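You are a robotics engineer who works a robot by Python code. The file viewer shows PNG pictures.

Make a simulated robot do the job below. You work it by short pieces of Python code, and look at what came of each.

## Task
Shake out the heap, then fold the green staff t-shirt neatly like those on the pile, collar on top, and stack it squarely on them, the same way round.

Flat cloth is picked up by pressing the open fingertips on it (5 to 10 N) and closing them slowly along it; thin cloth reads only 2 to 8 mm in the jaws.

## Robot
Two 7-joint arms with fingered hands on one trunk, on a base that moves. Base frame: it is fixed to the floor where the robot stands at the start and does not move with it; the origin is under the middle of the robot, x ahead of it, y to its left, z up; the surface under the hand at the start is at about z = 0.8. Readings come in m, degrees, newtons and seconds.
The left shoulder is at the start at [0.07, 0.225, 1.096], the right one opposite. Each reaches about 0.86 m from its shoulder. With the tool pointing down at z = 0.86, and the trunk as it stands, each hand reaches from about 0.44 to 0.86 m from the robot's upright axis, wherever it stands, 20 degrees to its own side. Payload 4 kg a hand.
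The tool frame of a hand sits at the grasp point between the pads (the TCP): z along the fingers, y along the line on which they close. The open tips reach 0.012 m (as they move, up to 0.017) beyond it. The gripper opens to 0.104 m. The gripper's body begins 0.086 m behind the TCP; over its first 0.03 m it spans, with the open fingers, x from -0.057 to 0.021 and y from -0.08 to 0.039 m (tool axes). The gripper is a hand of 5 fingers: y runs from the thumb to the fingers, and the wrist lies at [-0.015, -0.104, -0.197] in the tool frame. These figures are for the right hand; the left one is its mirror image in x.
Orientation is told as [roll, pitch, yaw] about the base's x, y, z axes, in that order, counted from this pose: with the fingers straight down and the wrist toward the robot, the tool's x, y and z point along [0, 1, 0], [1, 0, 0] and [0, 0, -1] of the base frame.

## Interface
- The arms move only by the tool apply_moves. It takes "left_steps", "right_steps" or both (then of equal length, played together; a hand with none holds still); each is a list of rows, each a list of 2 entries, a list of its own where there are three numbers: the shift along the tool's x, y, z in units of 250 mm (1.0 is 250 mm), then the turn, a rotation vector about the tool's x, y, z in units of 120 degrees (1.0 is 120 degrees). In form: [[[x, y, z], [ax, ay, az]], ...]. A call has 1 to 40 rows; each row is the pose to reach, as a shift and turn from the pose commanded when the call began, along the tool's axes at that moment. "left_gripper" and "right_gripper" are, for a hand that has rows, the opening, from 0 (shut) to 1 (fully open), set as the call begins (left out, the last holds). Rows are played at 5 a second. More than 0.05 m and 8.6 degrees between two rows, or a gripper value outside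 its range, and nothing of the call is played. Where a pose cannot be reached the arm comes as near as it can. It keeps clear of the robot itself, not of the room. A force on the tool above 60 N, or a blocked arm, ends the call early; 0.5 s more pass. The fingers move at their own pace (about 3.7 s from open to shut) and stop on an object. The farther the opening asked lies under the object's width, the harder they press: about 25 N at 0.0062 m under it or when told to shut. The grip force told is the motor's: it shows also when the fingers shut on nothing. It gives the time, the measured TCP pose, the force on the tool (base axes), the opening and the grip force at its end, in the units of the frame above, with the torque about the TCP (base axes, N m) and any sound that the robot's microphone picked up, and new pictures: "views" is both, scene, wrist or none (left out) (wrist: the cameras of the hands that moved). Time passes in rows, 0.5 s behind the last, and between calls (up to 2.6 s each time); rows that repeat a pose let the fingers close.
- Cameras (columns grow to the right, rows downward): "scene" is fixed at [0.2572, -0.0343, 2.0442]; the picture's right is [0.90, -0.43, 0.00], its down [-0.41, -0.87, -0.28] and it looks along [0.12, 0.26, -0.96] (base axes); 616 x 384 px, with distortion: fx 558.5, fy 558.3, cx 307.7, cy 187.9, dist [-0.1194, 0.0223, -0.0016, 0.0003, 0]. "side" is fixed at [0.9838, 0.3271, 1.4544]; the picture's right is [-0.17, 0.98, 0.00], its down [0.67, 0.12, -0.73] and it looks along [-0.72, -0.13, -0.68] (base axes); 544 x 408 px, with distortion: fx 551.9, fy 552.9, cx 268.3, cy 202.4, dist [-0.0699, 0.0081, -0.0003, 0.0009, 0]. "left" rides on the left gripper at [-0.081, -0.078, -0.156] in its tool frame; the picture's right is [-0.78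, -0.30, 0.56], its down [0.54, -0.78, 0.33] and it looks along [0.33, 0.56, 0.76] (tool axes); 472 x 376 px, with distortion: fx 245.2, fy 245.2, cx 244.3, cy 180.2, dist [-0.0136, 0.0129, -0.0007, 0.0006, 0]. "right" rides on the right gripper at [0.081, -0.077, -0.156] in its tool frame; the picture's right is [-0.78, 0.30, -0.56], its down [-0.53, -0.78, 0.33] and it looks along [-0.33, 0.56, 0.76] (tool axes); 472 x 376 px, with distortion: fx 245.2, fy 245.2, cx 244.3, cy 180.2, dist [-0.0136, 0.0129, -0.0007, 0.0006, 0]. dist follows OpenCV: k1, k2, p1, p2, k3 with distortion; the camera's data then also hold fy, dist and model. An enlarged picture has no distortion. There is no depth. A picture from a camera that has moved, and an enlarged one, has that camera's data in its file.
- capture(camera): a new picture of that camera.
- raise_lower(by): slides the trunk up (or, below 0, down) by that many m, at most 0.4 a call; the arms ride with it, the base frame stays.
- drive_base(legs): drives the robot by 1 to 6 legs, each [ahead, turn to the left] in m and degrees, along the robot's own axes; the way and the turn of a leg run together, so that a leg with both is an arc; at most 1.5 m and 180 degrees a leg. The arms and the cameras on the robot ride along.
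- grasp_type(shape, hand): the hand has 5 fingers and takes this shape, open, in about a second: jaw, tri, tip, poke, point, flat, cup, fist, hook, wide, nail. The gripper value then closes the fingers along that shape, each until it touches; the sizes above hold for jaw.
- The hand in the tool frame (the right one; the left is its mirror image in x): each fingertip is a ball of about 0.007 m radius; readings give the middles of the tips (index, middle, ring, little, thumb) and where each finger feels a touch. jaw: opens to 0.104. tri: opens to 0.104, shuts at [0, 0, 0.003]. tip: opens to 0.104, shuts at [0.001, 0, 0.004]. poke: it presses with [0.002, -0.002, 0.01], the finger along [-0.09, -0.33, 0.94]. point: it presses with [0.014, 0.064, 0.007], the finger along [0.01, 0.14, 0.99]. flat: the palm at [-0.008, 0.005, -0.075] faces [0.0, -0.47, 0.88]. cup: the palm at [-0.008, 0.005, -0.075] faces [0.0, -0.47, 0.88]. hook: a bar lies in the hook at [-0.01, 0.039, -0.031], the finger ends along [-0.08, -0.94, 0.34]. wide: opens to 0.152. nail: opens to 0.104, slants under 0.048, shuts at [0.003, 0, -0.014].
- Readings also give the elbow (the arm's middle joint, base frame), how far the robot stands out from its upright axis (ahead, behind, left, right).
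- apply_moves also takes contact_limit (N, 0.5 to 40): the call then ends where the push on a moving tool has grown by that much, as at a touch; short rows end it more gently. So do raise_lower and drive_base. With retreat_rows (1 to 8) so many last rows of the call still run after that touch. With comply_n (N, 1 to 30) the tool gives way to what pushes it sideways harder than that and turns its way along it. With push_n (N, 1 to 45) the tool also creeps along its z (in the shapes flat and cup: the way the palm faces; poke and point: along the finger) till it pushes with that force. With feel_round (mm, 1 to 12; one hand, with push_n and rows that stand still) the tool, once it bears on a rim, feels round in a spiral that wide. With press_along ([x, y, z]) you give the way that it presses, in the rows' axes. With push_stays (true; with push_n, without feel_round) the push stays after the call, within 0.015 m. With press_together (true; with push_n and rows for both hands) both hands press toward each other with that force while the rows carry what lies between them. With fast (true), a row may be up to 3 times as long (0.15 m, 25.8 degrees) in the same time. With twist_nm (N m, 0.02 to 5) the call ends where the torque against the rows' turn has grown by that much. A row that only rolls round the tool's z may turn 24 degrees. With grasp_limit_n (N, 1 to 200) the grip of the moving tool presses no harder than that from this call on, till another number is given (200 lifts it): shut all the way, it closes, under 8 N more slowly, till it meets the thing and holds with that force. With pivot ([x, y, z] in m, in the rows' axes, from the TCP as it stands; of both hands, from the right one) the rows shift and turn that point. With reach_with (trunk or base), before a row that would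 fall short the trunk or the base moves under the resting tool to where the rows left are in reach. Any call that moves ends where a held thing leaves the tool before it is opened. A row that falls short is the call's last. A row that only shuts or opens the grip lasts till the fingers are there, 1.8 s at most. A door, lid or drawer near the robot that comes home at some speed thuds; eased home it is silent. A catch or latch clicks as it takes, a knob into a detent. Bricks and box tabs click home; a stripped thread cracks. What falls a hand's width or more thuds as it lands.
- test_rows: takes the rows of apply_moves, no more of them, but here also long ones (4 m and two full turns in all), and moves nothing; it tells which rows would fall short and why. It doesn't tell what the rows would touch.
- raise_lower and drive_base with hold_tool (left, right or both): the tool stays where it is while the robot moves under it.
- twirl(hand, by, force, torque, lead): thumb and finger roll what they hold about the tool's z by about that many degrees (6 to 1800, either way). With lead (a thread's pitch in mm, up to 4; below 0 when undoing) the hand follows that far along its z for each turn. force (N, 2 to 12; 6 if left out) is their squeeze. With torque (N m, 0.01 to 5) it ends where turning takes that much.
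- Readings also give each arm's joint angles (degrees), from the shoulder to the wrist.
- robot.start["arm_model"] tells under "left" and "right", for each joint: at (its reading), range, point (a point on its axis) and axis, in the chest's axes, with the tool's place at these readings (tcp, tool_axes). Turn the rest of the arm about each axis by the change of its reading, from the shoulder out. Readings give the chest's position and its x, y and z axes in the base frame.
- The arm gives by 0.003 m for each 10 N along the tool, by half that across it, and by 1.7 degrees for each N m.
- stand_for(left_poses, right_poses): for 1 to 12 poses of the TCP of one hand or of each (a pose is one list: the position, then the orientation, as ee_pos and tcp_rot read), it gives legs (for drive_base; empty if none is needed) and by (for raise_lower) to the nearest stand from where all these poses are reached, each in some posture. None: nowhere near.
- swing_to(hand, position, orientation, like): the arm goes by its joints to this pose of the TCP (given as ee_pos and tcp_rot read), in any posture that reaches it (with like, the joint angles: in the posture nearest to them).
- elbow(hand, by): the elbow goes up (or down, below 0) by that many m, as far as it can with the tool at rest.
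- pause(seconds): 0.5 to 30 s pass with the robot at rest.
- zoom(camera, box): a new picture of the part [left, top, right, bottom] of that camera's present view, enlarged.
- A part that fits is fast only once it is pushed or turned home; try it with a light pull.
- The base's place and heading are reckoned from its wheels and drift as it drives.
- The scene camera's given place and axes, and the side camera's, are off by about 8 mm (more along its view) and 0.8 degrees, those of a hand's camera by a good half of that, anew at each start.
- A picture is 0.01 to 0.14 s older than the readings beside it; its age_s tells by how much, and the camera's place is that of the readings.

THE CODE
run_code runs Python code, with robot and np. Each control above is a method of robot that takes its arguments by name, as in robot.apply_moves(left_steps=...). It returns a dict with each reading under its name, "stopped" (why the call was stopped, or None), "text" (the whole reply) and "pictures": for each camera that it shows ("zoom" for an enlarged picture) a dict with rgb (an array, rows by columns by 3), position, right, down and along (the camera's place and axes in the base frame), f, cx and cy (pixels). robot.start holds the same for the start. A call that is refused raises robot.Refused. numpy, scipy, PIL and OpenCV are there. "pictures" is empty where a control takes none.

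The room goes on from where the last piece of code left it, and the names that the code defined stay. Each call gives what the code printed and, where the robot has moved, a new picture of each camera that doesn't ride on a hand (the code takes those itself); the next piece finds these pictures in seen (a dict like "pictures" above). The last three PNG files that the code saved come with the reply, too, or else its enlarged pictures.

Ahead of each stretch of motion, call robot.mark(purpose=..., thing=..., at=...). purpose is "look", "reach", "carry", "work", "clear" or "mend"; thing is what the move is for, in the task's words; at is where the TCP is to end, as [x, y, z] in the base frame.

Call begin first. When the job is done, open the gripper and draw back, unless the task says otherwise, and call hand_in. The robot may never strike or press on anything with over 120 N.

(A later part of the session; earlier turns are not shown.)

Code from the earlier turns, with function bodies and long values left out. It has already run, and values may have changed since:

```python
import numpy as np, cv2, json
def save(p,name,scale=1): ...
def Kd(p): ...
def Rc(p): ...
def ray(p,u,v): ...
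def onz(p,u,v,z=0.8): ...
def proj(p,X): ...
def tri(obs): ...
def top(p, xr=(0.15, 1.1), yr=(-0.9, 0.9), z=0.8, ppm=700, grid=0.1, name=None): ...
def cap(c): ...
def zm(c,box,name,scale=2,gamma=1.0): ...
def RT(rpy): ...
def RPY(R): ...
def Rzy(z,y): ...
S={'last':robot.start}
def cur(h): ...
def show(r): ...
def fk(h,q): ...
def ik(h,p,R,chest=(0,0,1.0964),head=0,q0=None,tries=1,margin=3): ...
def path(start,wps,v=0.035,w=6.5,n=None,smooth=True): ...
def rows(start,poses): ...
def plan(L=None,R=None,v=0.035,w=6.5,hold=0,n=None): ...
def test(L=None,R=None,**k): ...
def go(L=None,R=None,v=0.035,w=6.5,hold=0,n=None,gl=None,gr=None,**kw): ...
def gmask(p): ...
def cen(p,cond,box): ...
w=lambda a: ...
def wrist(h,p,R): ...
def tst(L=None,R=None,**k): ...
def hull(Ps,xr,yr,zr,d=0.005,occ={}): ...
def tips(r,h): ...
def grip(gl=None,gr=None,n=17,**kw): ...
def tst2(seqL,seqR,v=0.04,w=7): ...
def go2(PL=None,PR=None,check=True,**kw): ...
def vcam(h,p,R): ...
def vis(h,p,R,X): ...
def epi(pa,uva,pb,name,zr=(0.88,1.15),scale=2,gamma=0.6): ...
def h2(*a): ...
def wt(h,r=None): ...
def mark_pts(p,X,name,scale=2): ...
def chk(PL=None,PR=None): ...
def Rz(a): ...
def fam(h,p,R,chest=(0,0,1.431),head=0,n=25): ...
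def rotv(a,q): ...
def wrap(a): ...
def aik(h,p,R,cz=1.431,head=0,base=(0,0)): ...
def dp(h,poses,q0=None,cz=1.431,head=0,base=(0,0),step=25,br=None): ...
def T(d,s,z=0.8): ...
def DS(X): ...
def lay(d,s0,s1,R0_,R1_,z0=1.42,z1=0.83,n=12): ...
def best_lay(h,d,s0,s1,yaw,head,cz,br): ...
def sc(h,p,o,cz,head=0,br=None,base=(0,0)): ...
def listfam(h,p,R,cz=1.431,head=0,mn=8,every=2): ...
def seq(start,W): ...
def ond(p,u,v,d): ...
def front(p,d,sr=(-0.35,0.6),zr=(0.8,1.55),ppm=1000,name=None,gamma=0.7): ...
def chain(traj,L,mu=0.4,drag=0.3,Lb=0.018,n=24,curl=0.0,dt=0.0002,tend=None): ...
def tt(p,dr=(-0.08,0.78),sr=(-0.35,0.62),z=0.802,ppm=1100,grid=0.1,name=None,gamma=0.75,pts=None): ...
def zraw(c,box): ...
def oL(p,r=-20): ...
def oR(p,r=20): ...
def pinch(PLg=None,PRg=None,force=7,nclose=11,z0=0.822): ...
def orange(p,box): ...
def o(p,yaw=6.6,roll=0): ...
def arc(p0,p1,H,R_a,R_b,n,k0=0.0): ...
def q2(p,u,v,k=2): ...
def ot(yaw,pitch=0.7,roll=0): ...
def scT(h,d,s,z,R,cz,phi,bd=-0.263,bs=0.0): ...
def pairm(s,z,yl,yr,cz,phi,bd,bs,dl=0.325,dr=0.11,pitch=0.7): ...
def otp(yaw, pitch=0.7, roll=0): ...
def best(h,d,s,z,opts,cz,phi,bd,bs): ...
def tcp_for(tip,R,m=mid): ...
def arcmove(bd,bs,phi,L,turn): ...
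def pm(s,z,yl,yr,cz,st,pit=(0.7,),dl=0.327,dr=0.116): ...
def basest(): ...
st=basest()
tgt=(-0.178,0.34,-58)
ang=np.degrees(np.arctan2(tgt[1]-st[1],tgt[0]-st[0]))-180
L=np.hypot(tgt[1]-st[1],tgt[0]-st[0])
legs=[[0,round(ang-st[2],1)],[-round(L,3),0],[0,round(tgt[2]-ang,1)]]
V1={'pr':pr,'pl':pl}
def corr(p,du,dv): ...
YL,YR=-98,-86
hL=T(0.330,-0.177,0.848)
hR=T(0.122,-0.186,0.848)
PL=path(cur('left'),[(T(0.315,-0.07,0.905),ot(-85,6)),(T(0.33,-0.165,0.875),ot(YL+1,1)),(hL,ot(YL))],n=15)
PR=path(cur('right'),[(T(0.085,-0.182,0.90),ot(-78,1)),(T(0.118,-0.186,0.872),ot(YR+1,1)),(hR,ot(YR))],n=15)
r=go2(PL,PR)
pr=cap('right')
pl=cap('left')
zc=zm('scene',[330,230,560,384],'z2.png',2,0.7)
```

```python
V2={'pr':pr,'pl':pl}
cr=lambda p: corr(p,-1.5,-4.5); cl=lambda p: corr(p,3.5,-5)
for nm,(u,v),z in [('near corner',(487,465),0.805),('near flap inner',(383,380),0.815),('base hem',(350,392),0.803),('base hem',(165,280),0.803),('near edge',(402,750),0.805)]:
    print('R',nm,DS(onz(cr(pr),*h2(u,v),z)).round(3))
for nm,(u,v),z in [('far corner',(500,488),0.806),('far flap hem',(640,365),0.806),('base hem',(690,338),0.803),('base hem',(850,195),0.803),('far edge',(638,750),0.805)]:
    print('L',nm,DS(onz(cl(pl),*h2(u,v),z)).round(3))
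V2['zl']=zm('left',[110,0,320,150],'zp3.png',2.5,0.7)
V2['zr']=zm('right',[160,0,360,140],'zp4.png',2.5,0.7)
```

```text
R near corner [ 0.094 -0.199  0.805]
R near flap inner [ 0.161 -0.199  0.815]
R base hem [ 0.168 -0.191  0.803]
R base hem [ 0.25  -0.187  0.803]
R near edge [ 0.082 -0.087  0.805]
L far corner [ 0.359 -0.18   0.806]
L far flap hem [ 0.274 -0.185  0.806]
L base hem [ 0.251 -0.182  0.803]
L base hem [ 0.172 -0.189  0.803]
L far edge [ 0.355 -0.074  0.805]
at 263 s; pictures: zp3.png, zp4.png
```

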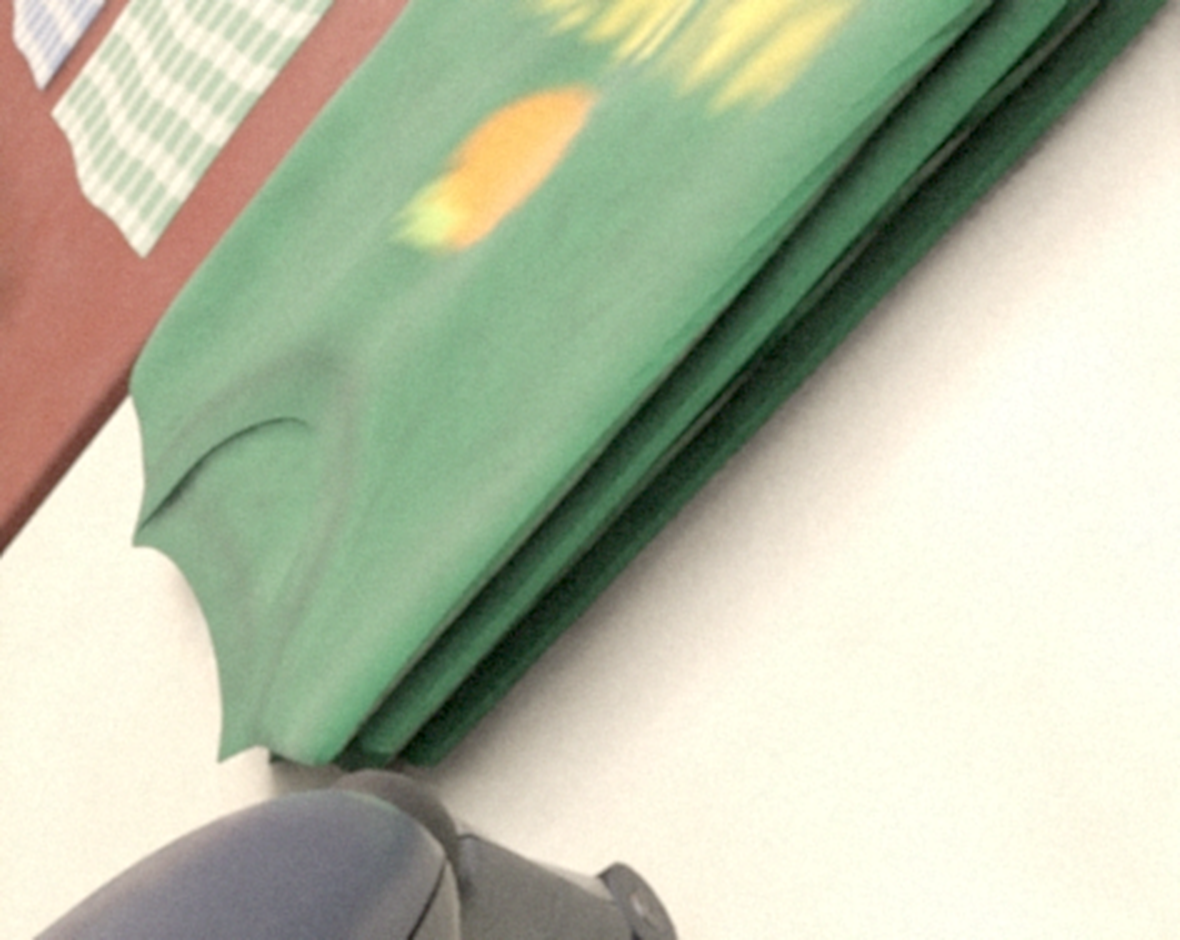

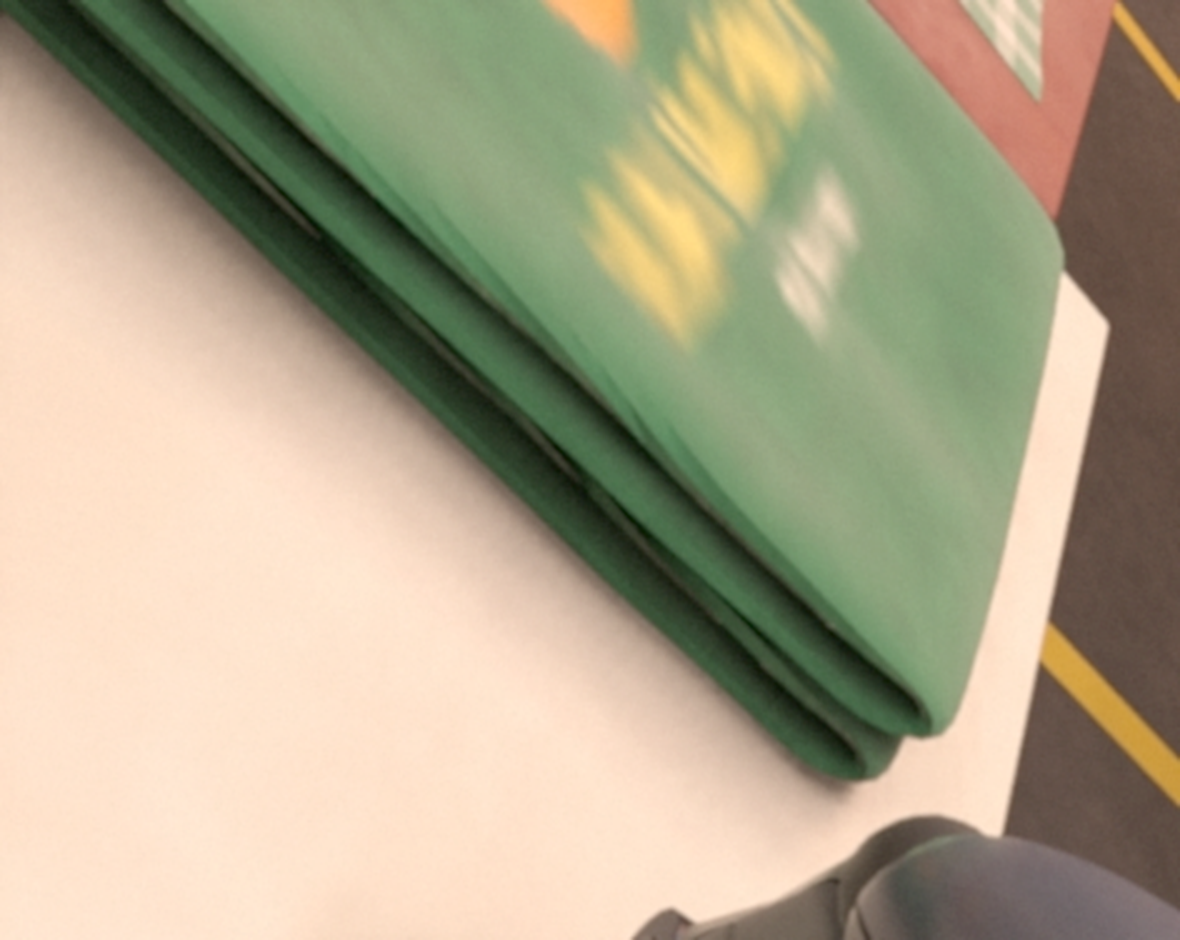

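```python
r=pinch(PLg=(T(0.329,-0.172,0.822),ot(YL,2.0)),PRg=(T(0.122,-0.184,0.822),ot(YR,2.0)))
zc=zm('scene',[200,20,580,384],'z2.png',2,0.7); tt(zc,dr=(-0.03,0.5),name='a.png')
save(cap('right'),'r.png',2); save(cap('left'),'l.png',2)
```

```text
t 264.0 stopped: None
  left [0.6081, -0.1027, 0.8226] [0.1, 2.0, -91.6] F [0.1, -0.3, 0.8] open 0.0437 grip 0.0 q [57.9, 14.4, -40.3, 43.8, 57.2, -59.8, -30.2]
  right [0.4041, -0.1384, 0.8221] [-0.2, 1.9, -79.5] F [-0.5, 0.5, 0.0] open 0.0432 grip 0.1 q [44.9, 0.3, -48.9, 72.9, -0.8, -93.4, 70.9]
  base [0.035, 0.3605, -50.8] chest [0.0362, 0.36, 1.1918]
t 265.7 stopped: None
  left [0.6073, -0.1028, 0.8141] [0.2, 2.0, -91.5] F [1.4, -1.7, 6.3] open 0.0439 grip 0.0 q [57.8, 13.6, -40.2, 41.8, 57.2, -58.6, -31.5]
  right [0.4048, -0.1373, 0.8135] [0.2, 2.0, -79.4] F [0.0, -0.1, 7.6] open 0.0435 grip 0.0 q [44.3, 0.1, -48.9, 71.7, -1.0, -91.7, 71.2]
  base [0.035, 0.3605, -50.8] chest [0.035, 0.3612, 1.1919]
left [[0.319, -0.199, 0.809], [0.335, -0.202, 0.81], [0.351, -0.205, 0.814], [0.365, -0.209, 0.825], [0.332, -0.142, 0.812]]
right [[0.131, -0.211, 0.809], [0.115, -0.212, 0.809], [0.097, -0.214, 0.812], [0.083, -0.218, 0.824], [0.121, -0.153, 0.811]]
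t 270.2 stopped: None
  left [0.6078, -0.1027, 0.814] [0.2, 1.8, -91.5] F [1.0, -0.4, 6.8] open 0.0 grip 25.0 q [57.8, 13.6, -40.1, 41.6, 57.3, -58.4, -31.7]
  right [0.4047, -0.136, 0.8136] [0.2, 1.9, -79.3] F [-0.5, 0.8, 7.1] open 0.0 grip 25.0 q [44.1, 0.0, -49.0, 71.9, -1.2, -91.7, 71.3]
  base [0.035, 0.3605, -50.8] chest [0.0347, 0.3618, 1.1918]
left [[-0.0055, 0.0013, 0.0043], [0.007, 0.0025, 0.0045], [0.0274, -0.0007, -0.0006], [0.042, 0.0023, -0.0123], [0.001, -0.0133, 0.0022]] []
right [[0.0055, -0.0009, 0.0035], [-0.0122, -0.0001, 0.0044], [-0.0275, -0.0005, 0.0], [-0.0434, 0.0011, -0.0124], [0.0, -0.0172, 0.0016]] []
at 270 s; pictures: scene, side, a.png, r.png, l.png
```

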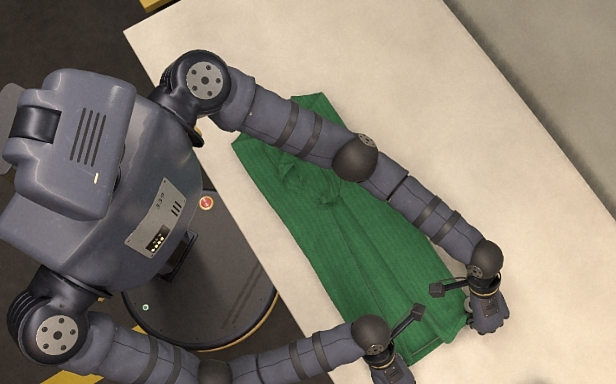

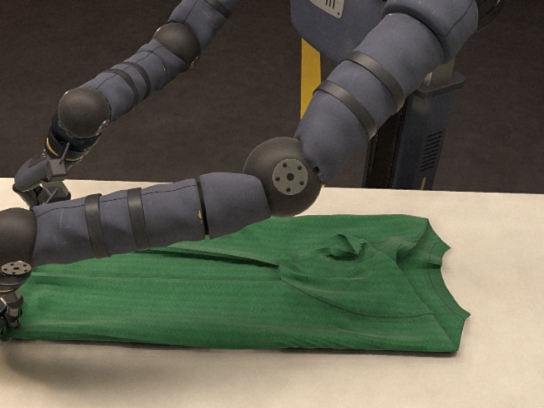

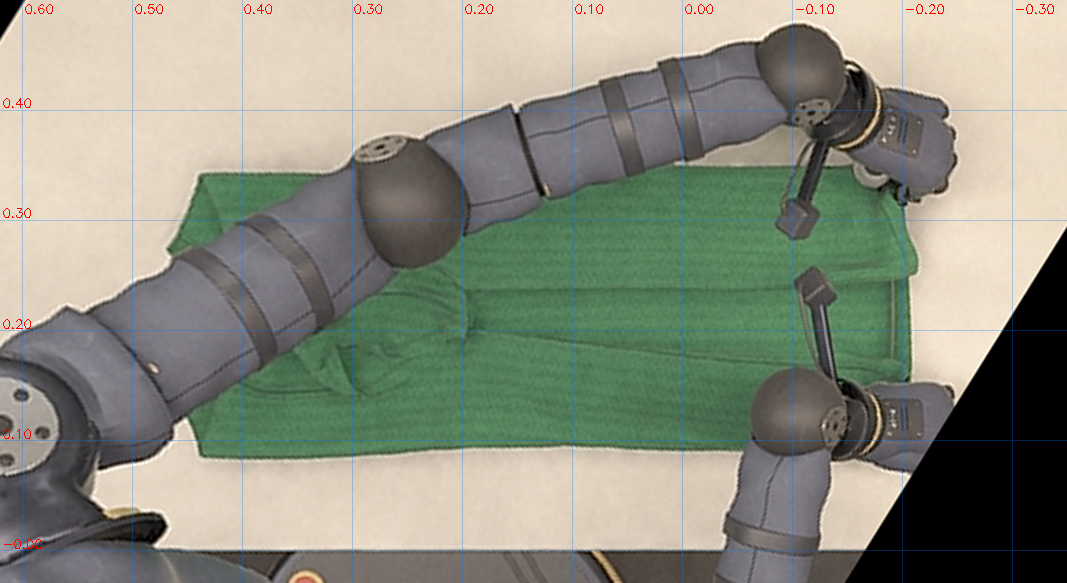

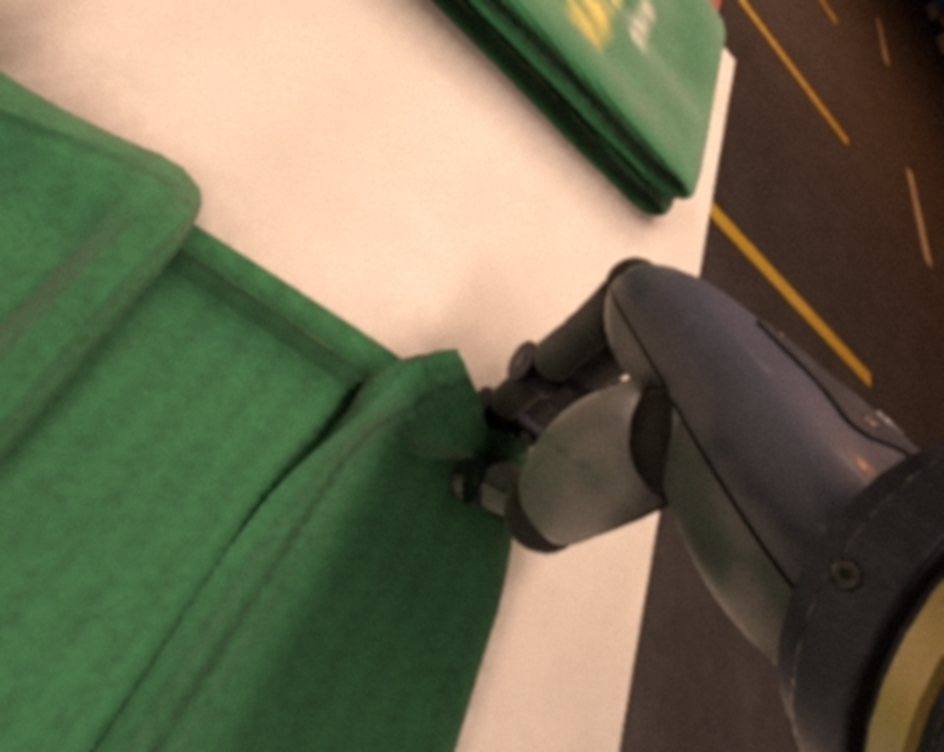

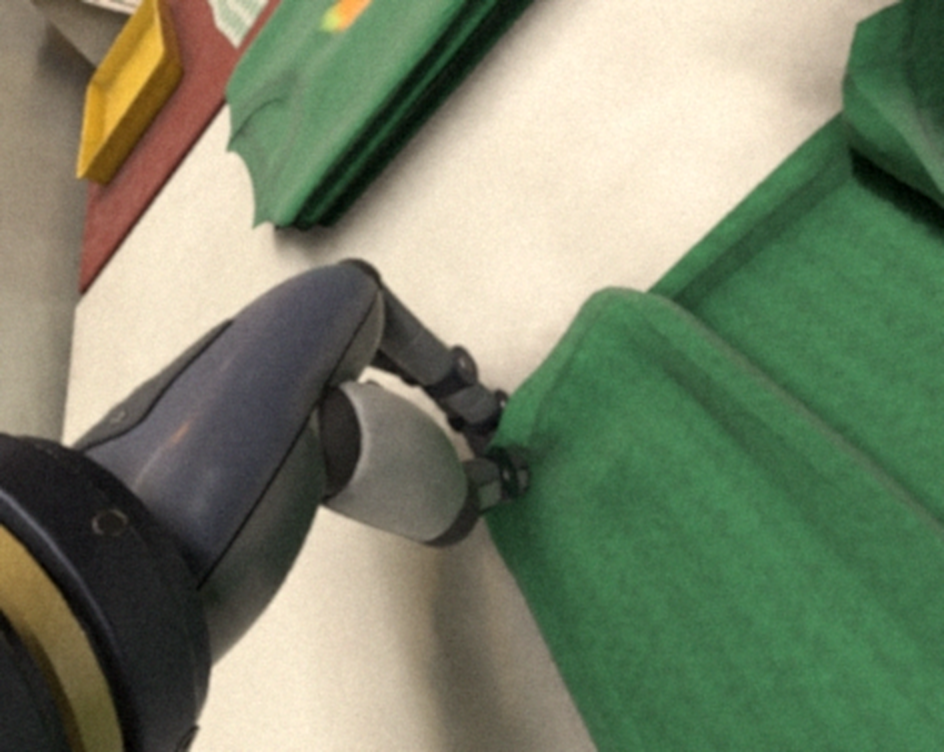

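```python
robot.mark(purpose='work',thing='fold the green t-shirt in half, hem to shoulders',at=T(0.327,0.35,0.84).tolist())
PL=path(cur('left'),[(T(0.329,-0.174,0.895),ot(YL,2))],n=6)
PR=path(cur('right'),[(T(0.121,-0.183,0.895),ot(YR,2))],n=6)
r=go2(PL,PR)
zc=zm('scene',[200,20,580,384],'z2.png',2,0.7); tt(zc,dr=(-0.03,0.5),name='a.png')
save(cap('right'),'r.png',2); save(cap('left'),'l.png',2)
```

```text
t 272.0 stopped: None
  left [0.6086, -0.1051, 0.889] [-0.3, 2.1, -91.6] F [0.6, -0.1, -0.3] open 0.0 grip 25.2 q [61.7, 16.2, -39.3, 50.0, 56.6, -67.7, -25.2]
  right [0.4029, -0.1395, 0.8903] [-0.4, 2.2, -79.4] F [0.1, 0.4, -2.4] open 0.0 grip 24.9 q [49.1, -0.3, -45.6, 78.4, 0.7, -102.3, 66.8]
  base [0.035, 0.3605, -50.8] chest [0.0363, 0.3598, 1.1918]
at 272 s; pictures: scene, side, a.png, r.png, l.png
```

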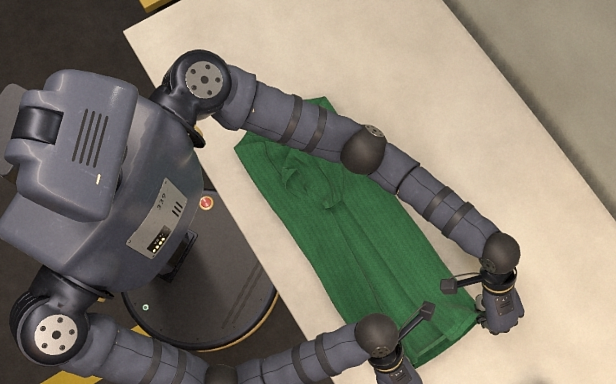

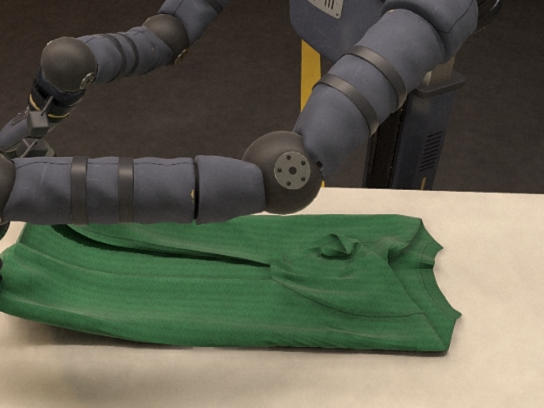

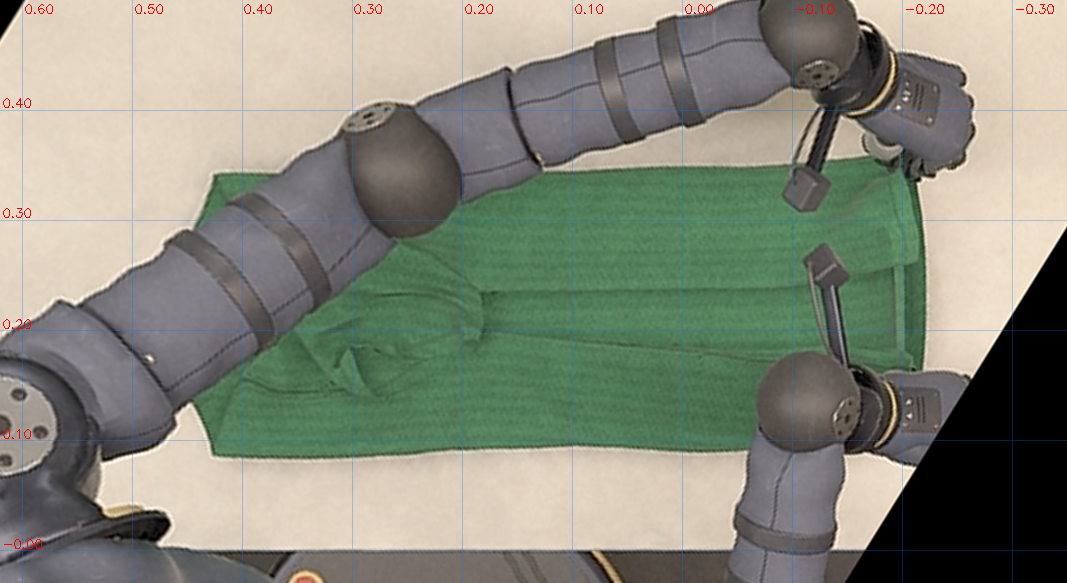

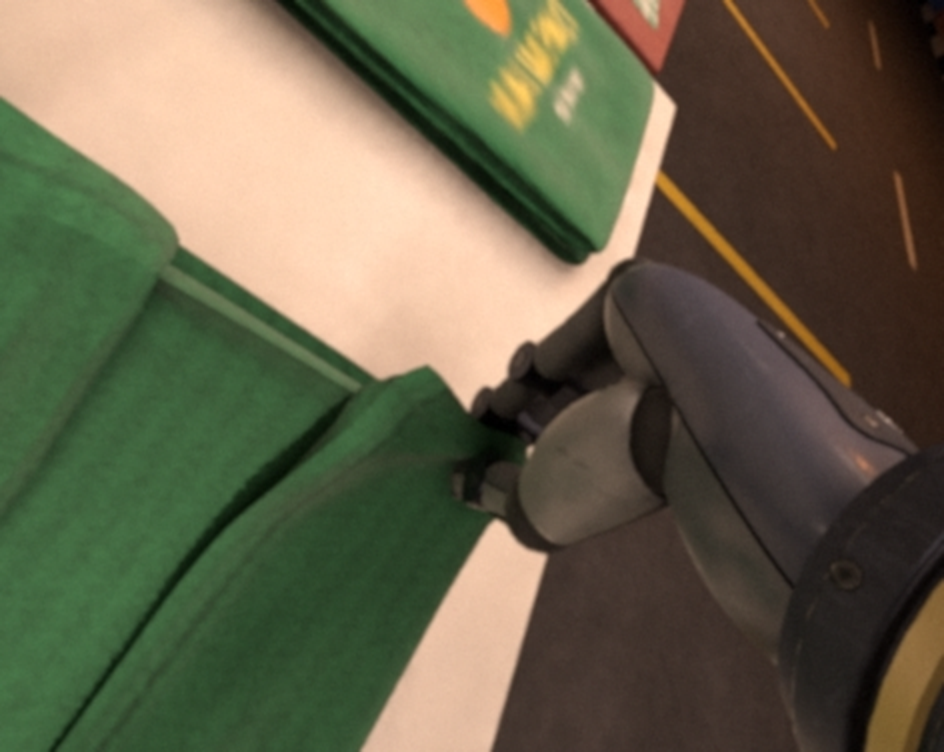

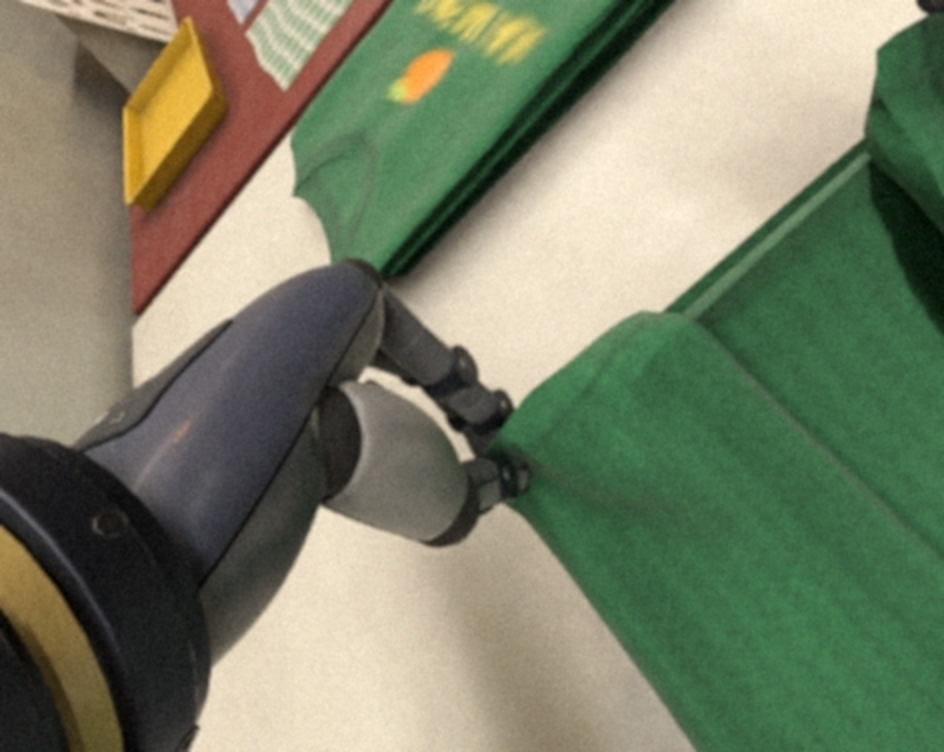

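```python
r=robot.raise_lower(by=0.125); show(r)
zc=zm('scene',[200,20,580,384],'z2.png',2,0.7); tt(zc,dr=(-0.03,0.5),name='a.png')
save(cap('side'),'side.png',2); save(cap('left'),'l.png',2)
```

```text
t 274.5 stopped: None
  left [0.6088, -0.1051, 1.0131] [-0.4, 2.2, -91.6] F [1.1, -0.9, 0.7] open 0.0 grip 24.7 q [62.0, 16.5, -40.2, 50.1, 57.4, -67.5, -24.9]
  right [0.4029, -0.1396, 1.0138] [-0.5, 2.2, -79.4] F [0.4, 0.4, -1.3] open 0.0 grip 25.4 q [49.5, 0.2, -46.4, 78.4, 1.6, -102.3, 67.5]
  base [0.035, 0.3605, -50.8] chest [0.0367, 0.3596, 1.3156]
at 275 s; pictures: scene, side, a.png, side.png, l.png
```

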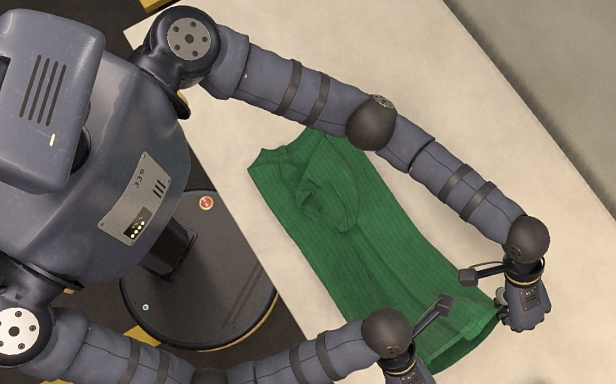

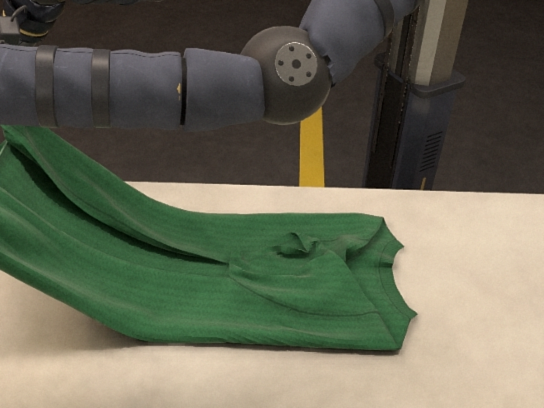

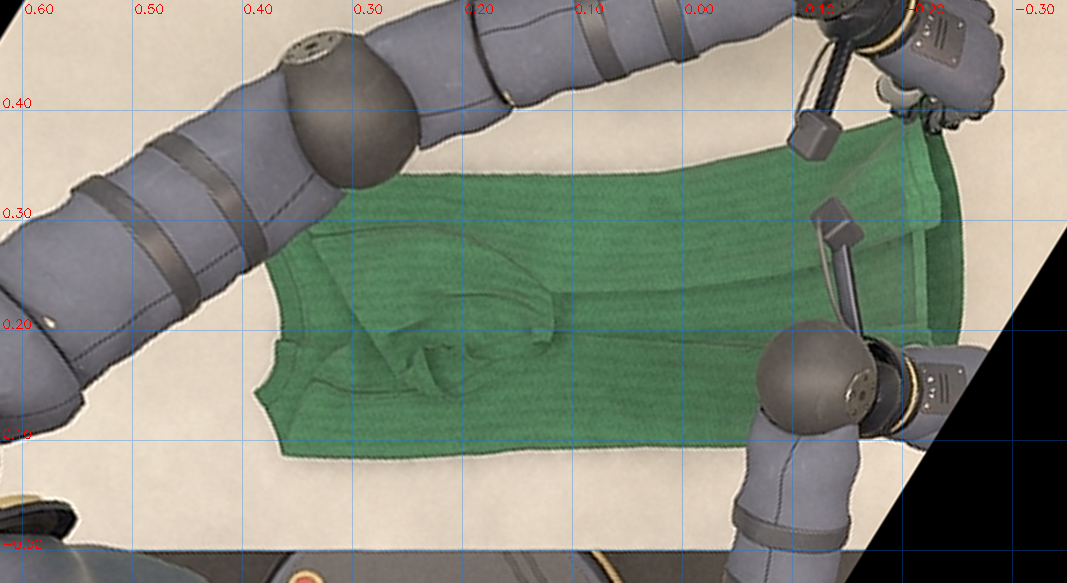

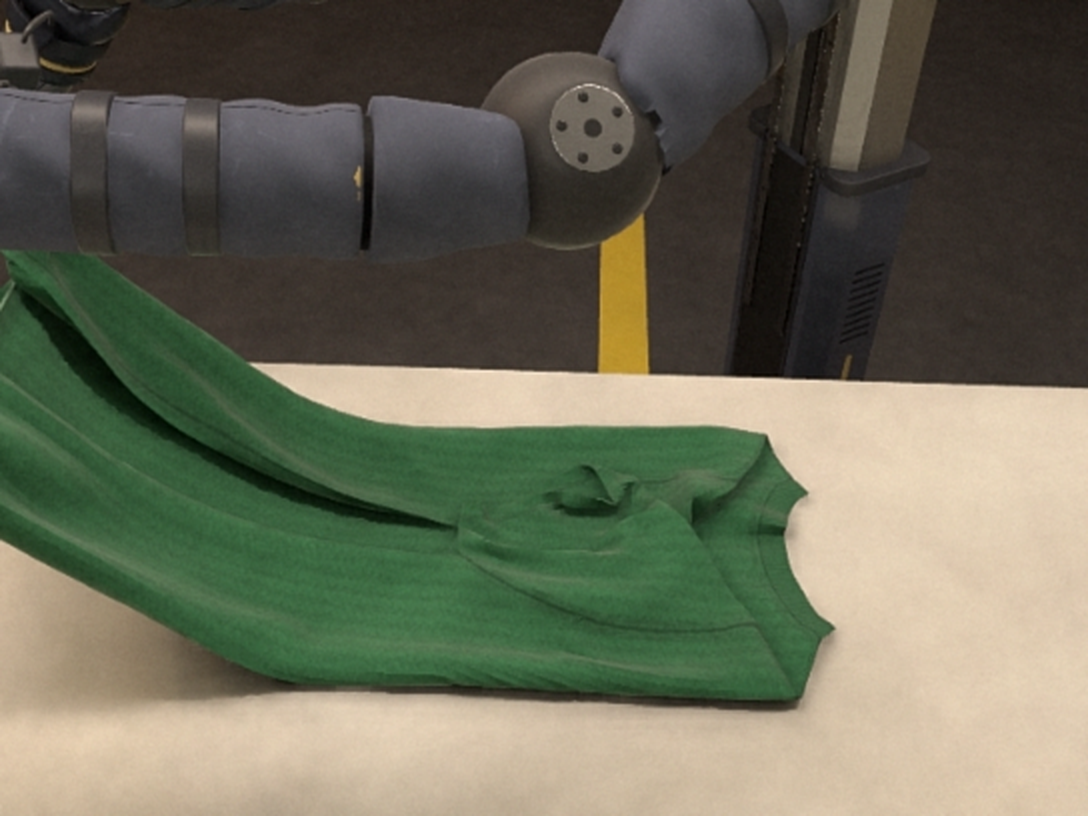

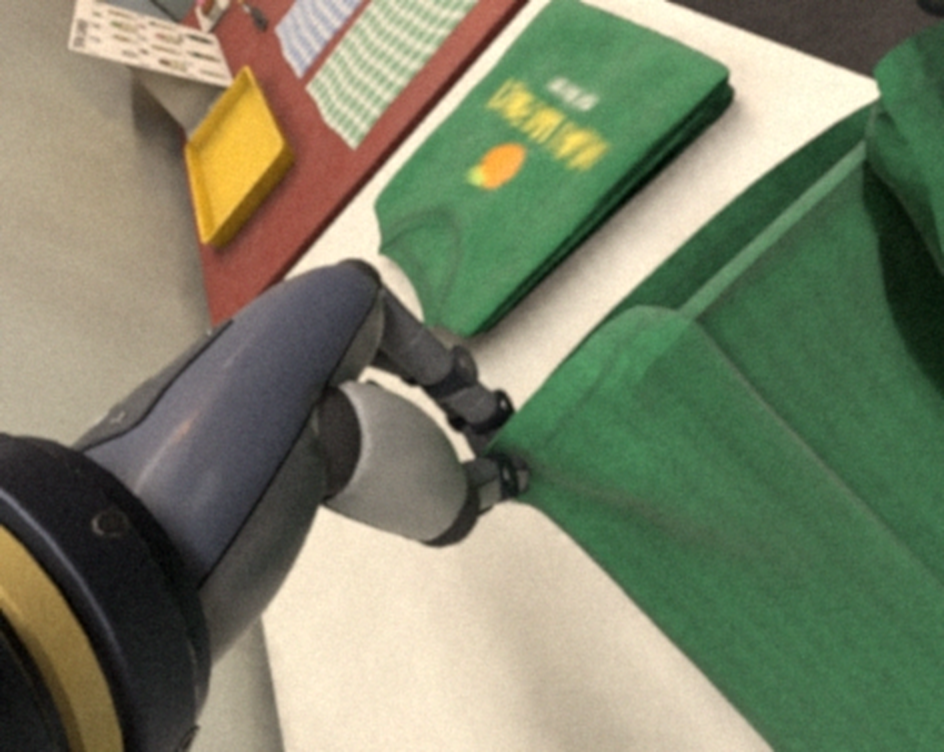

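```python
V3={'pl':cap('left'),'pr':cap('right')}
V3['zl']=zm('left',[160,0,380,180],'zp3.png',2.5,0.7)
st=basest(); cz=1.316
for sh in (0.0,0.03,0.06):
    for yl,yr in ((-92,-78),):
        print(sh,'before',pm(sh,1.10,yl,yr,cz,st),pm(sh,1.10,yl,yr,cz,st,(12,)))
        for L,t in ((-0.17,0),(-0.17,8),(-0.2,4)):
            s2=arcmove(*st,L,t); print('   ',L,t,np.round(s2,3),pm(sh,1.10,yl,yr,cz,s2),pm(sh,1.10,yl,yr,cz,s2,(-12,)),'on',[pm(s,z,-88,-72,cz,s2) for s,z in ((0.14,1.06),(0.20,1.0),(0.26,0.94))])
s2=arcmove(*st,-0.18,4)
for phi in (-30,-25,-20,-15):
    s3=(s2[0],s2[1],phi); print(phi,[pm(s,z,-86,-70,cz,s3) for s,z in ((0.14,1.06),(0.20,1.0),(0.26,0.94),(0.32,0.88),(0.365,0.815))])
```

```text
0.0 before (58, 10) (49, 13)
    -0.17 0 [ -0.278   0.497 -57.4  ] (38, 6) (47, 6) on [(60, 0), (60, -5), (60, -11)]
    -0.17 8 [ -0.288   0.49  -49.4  ] (17, 16) (31, 15) on [(53, 7), (60, 1), (60, -5)]
    -0.2 4 [ -0.3     0.519 -53.4  ] (-99, 8) (31, 9) on [(54, 3), (60, -2), (60, -8)]
0.03 before (57, 7) (49, 10)
    -0.17 0 [ -0.278   0.497 -57.4  ] (45, 5) (53, 4) on [(60, 0), (60, -5), (60, -11)]
    -0.17 8 [ -0.288   0.49  -49.4  ] (29, 14) (39, 13) on [(53, 7), (60, 1), (60, -5)]
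    -0.2 4 [ -0.3     0.519 -53.4  ] (27, 7) (39, 7) on [(54, 3), (60, -2), (60, -8)]
0.06 before (50, 3) (49, 7)
    -0.17 0 [ -0.278   0.497 -57.4  ] (51, 3) (58, 2) on [(60, 0), (60, -5), (60, -11)]
    -0.17 8 [ -0.288   0.49  -49.4  ] (36, 13) (45, 11) on [(53, 7), (60, 1), (60, -5)]
    -0.2 4 [ -0.3     0.519 -53.4  ] (37, 6) (46, 5) on [(54, 3), (60, -2), (60, -8)]
-30 [(13, 28), (25, 21), (34, 15), (40, 8), (42, 0)]
-25 [(-1, 26), (15, 25), (25, 18), (32, 11), (33, 5)]
-20 [(-99, 24), (4, 24), (15, 21), (23, 14), (24, 10)]
-15 [(-99, 22), (-99, 22), (4, 19), (13, 16), (14, 14)]
at 275 s; pictures: zp3.png
```

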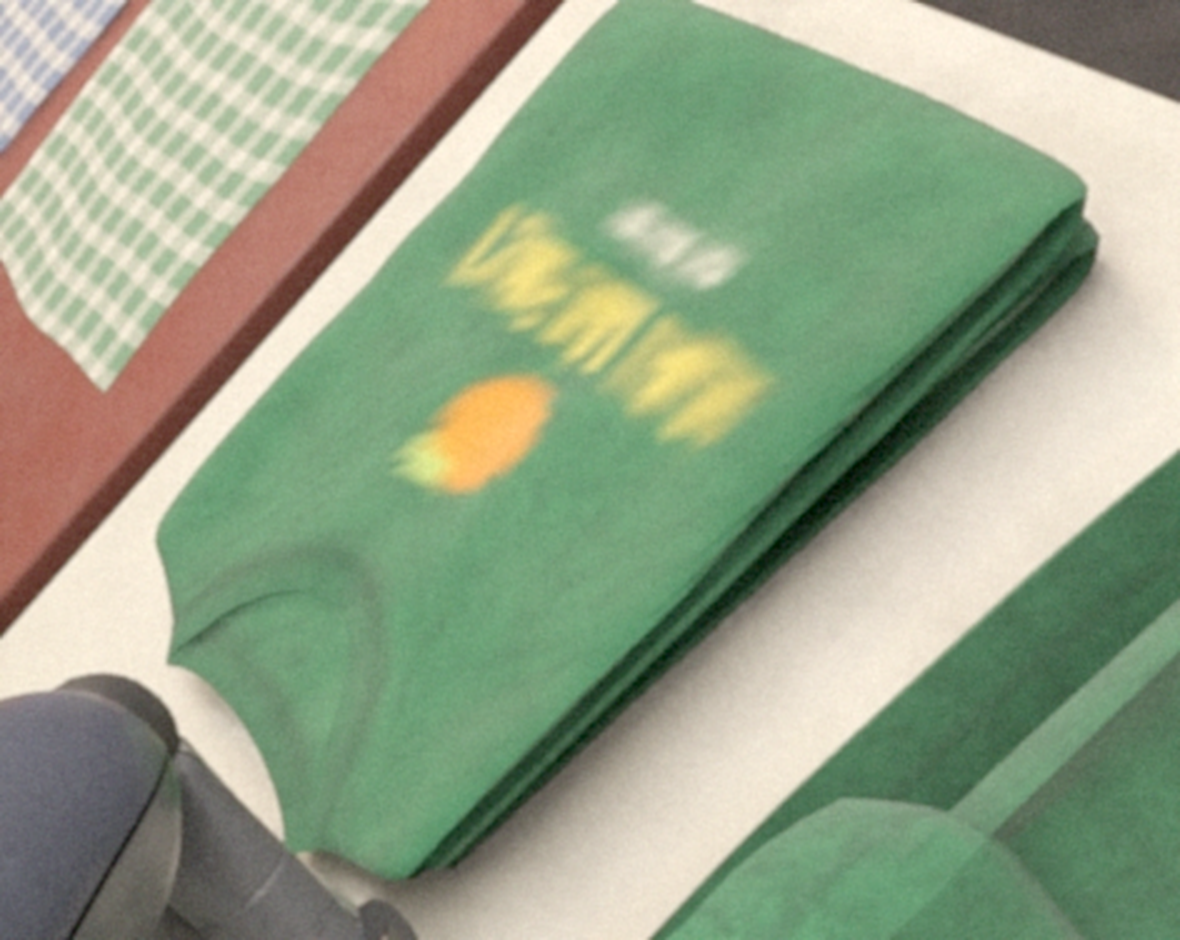

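```python
PL=path(cur('left'),[(T(0.326,-0.10,1.070),ot(-96,4)),(T(0.322,-0.03,1.098),ot(-94,7)),(T(0.320,0.035,1.103),ot(-92,9))],n=13)
PR=path(cur('right'),[(T(0.116,-0.106,1.070),ot(-84,4)),(T(0.112,-0.034,1.098),ot(-80,7)),(T(0.109,0.033,1.103),ot(-77,9))],n=13)
r=go2(PL,PR)
zc=zm('scene',[200,20,580,384],'z2.png',2,0.7); tt(zc,dr=(-0.03,0.5),name='a.png')
save(cap('side'),'side.png',2); save(cap('left'),'l.png',2)
```

```text
t 278.4 stopped: None
  left [0.5743, 0.1024, 1.104] [0.1, 9.1, -85.3] F [0.1, -0.5, -0.6] open 0.0 grip 24.7 q [47.8, 46.3, -30.6, 104.1, 64.8, -91.5, 1.7]
  right [0.3653, 0.0759, 1.104] [0.1, 8.7, -70.3] F [0.1, 0.4, -0.7] open 0.0 grip 25.0 q [81.7, 2.2, -82.9, 105.1, 57.7, -111.9, 114.2]
  base [0.035, 0.3605, -50.8] chest [0.0364, 0.3601, 1.3158]
at 279 s; pictures: scene, side, a.png, side.png, l.png
```

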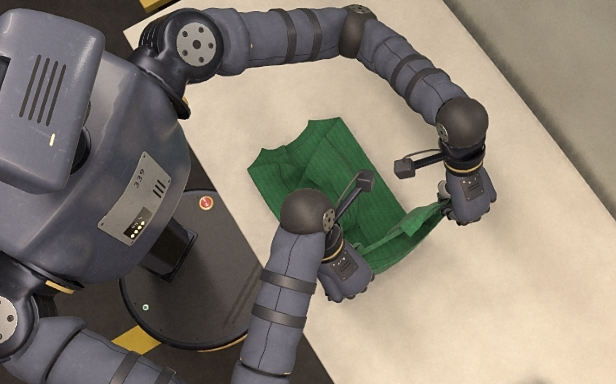

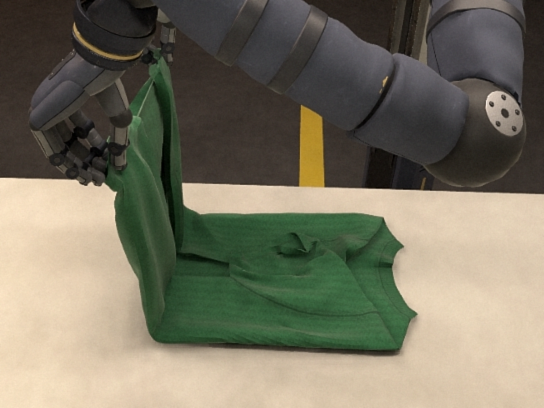

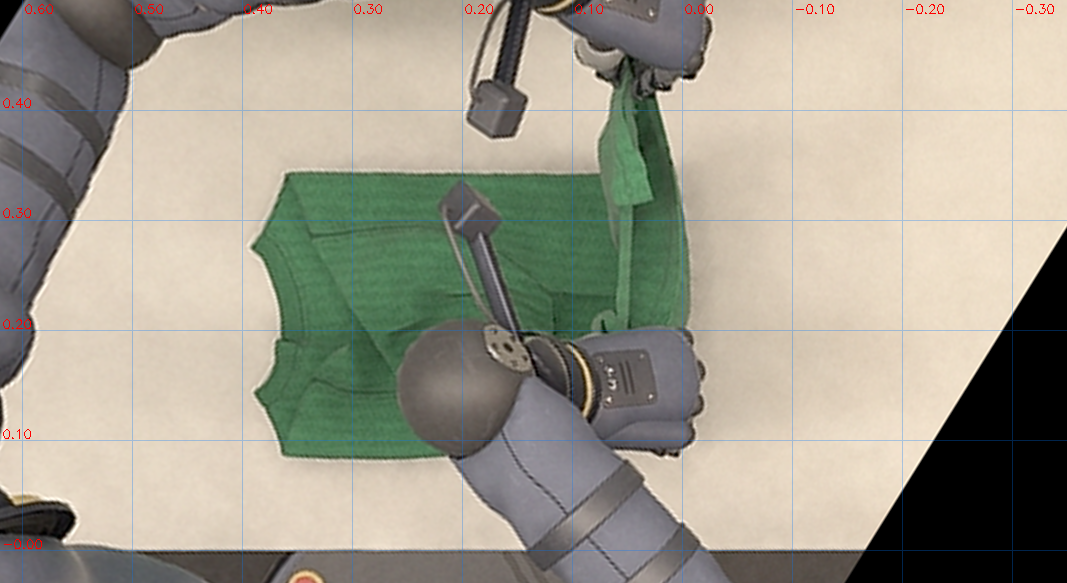

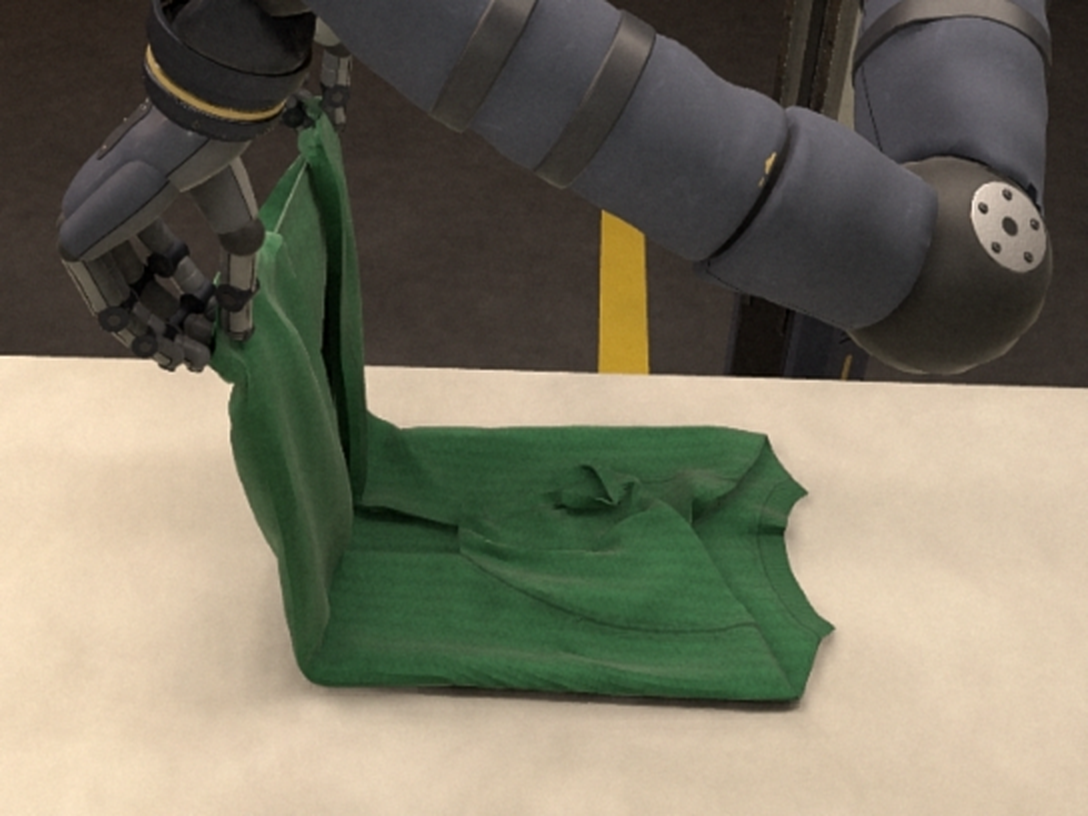

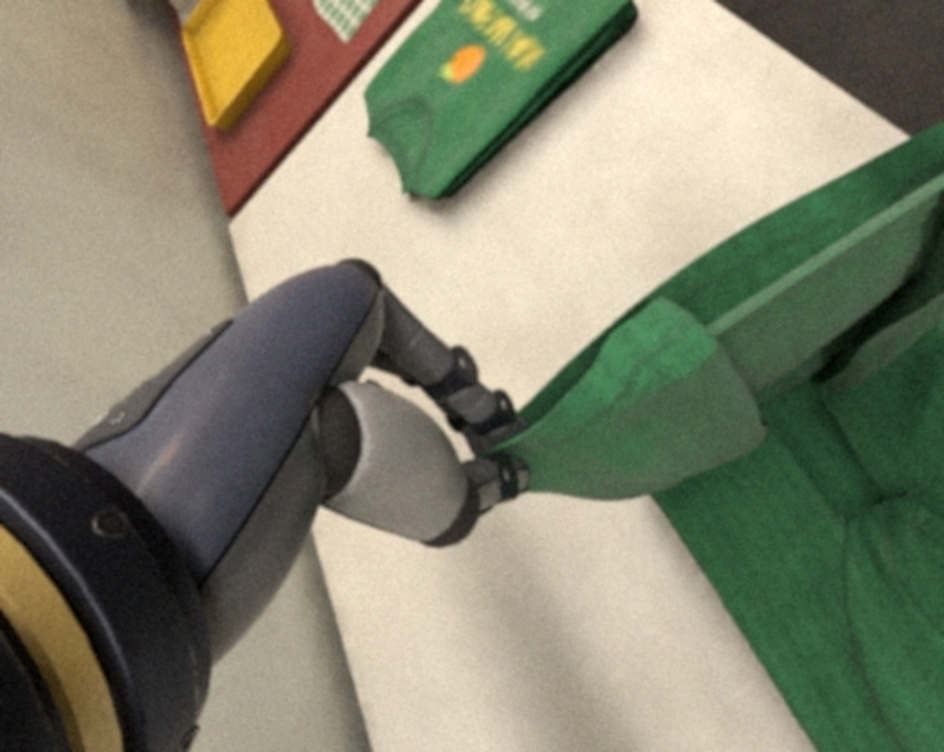

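```python
def mcur(stt,cz=None):
    cz=cz or S['last']['chest position'][2]
    b=T(stt[0],stt[1],0)[:2]
    return tuple(sc(h,cur(h)[0],cur(h)[1],cz,head=stt[2]+6.6,br=-1,base=b) for h in ('left','right'))
st=basest(); print(st,mcur(st))
for L,t in ((-0.17,4),(-0.17,8),(-0.18,6),(-0.16,12),(-0.18,10)):
    s2=arcmove(*st,L,t)
    print(L,t,np.round(s2,3),[mcur(arcmove(*st,L*f,t*f)) for f in (0.25,0.5,0.75,1)])
    print('      on',[pm(s,z,-88,yr,1.316,s2,(p,),dl=0.314,dr=0.104) for s,z,yr,p in ((0.10,1.075,-70,9),(0.16,1.03,-66,5),(0.21,0.985,-64,0))])
    for phi in (-30,-22):
        s3=(s2[0],s2[1],phi); print('      ',phi,[pm(s,z,-86,-68,1.316,s3,dl=0.31,dr=0.10) for s,z in ((0.16,1.03),(0.21,0.985),(0.28,0.92),(0.365,0.815))])
```

```text
(np.float64(-0.18679711045130773), np.float64(0.3540880817316926), -57.4) (52, 10)
-0.17 4 [ -0.283   0.494 -53.4  ] [(52, 12), (52, 13), (44, 13), (32, 11)]
      on [(47, 10), (60, 6), (60, 0)]
       -30 [(22, 27), (30, 20), (40, 13), (45, 2)]
       -22 [(5, 24), (16, 23), (26, 17), (33, 9)]
-0.17 8 [ -0.288   0.49  -49.4  ] [(52, 13), (49, 15), (38, 16), (23, 16)]
      on [(40, 14), (54, 9), (60, 4)]
       -30 [(22, 26), (31, 21), (40, 12), (45, 1)]
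       -22 [(6, 24), (16, 23), (26, 17), (33, 8)]
-0.18 6 [ -0.292   0.5   -51.4  ] [(52, 13), (50, 14), (39, 14), (24, 13)]
      on [(42, 12), (55, 7), (60, 2)]
       -30 [(20, 27), (28, 21), (38, 13), (44, 2)]
       -22 [(2, 24), (13, 23), (24, 18), (30, 9)]
-0.16 12 [ -0.286   0.479 -45.4  ] [(52, 14), (47, 17), (34, 20), (16, 22)]
      on [(35, 19), (49, 13), (59, 7)]
       -30 [(25, 25), (33, 19), (42, 10), (47, 0)]
       -22 [(9, 24), (19, 23), (29, 16), (35, 7)]
-0.18 10 [ -0.296   0.497 -47.4  ] [(52, 14), (47, 16), (34, 18), (-99, 18)]
      on [(34, 16), (49, 11), (59, 6)]
       -30 [(20, 26), (29, 21), (38, 12), (44, 1)]
       -22 [(2, 24), (13, 23), (24, 17), (30, 9)]
at 279 s; pictures: none, as the robot has not moved
```

```python
r=robot.drive_base(legs=[[-0.175,8]],hold_tool='both'); show(r); print(basest())
print([DS(cur(h)[0]).round(3) for h in ('left','right')])
save(cap('side'),'side.png',2)
zc=zm('scene',[200,20,580,384],'z2.png',2,0.7); tt(zc,dr=(-0.03,0.5),name='a.png')
pr=cap('right'); save(pr,'r.png',2)
```

```text
t 283.7 stopped: None
  left [0.5717, 0.0996, 1.1038] [0.3, 9.0, -85.2] F [2.1, -1.6, -0.3] open 0.0 grip 24.8 q [79.4, 9.3, -41.0, 28.8, 57.4, -76.9, -32.4]
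  right [0.3623, 0.0739, 1.1035] [0.4, 8.9, -70.6] F [0.8, 0.8, -1.7] open 0.0 grip 24.8 q [83.9, 8.3, -81.3, 76.1, 53.9, -97.0, 91.1]
  base [-0.0826, 0.4869, -43.3] chest [-0.0846, 0.4878, 1.3167]
(np.float64(-0.289089691863616), np.float64(0.4931670082015438), -49.9)
[array([0.316, 0.033, 1.104]), array([0.105, 0.032, 1.104])]
at 284 s; pictures: scene, side, z2.png, a.png, r.png
```

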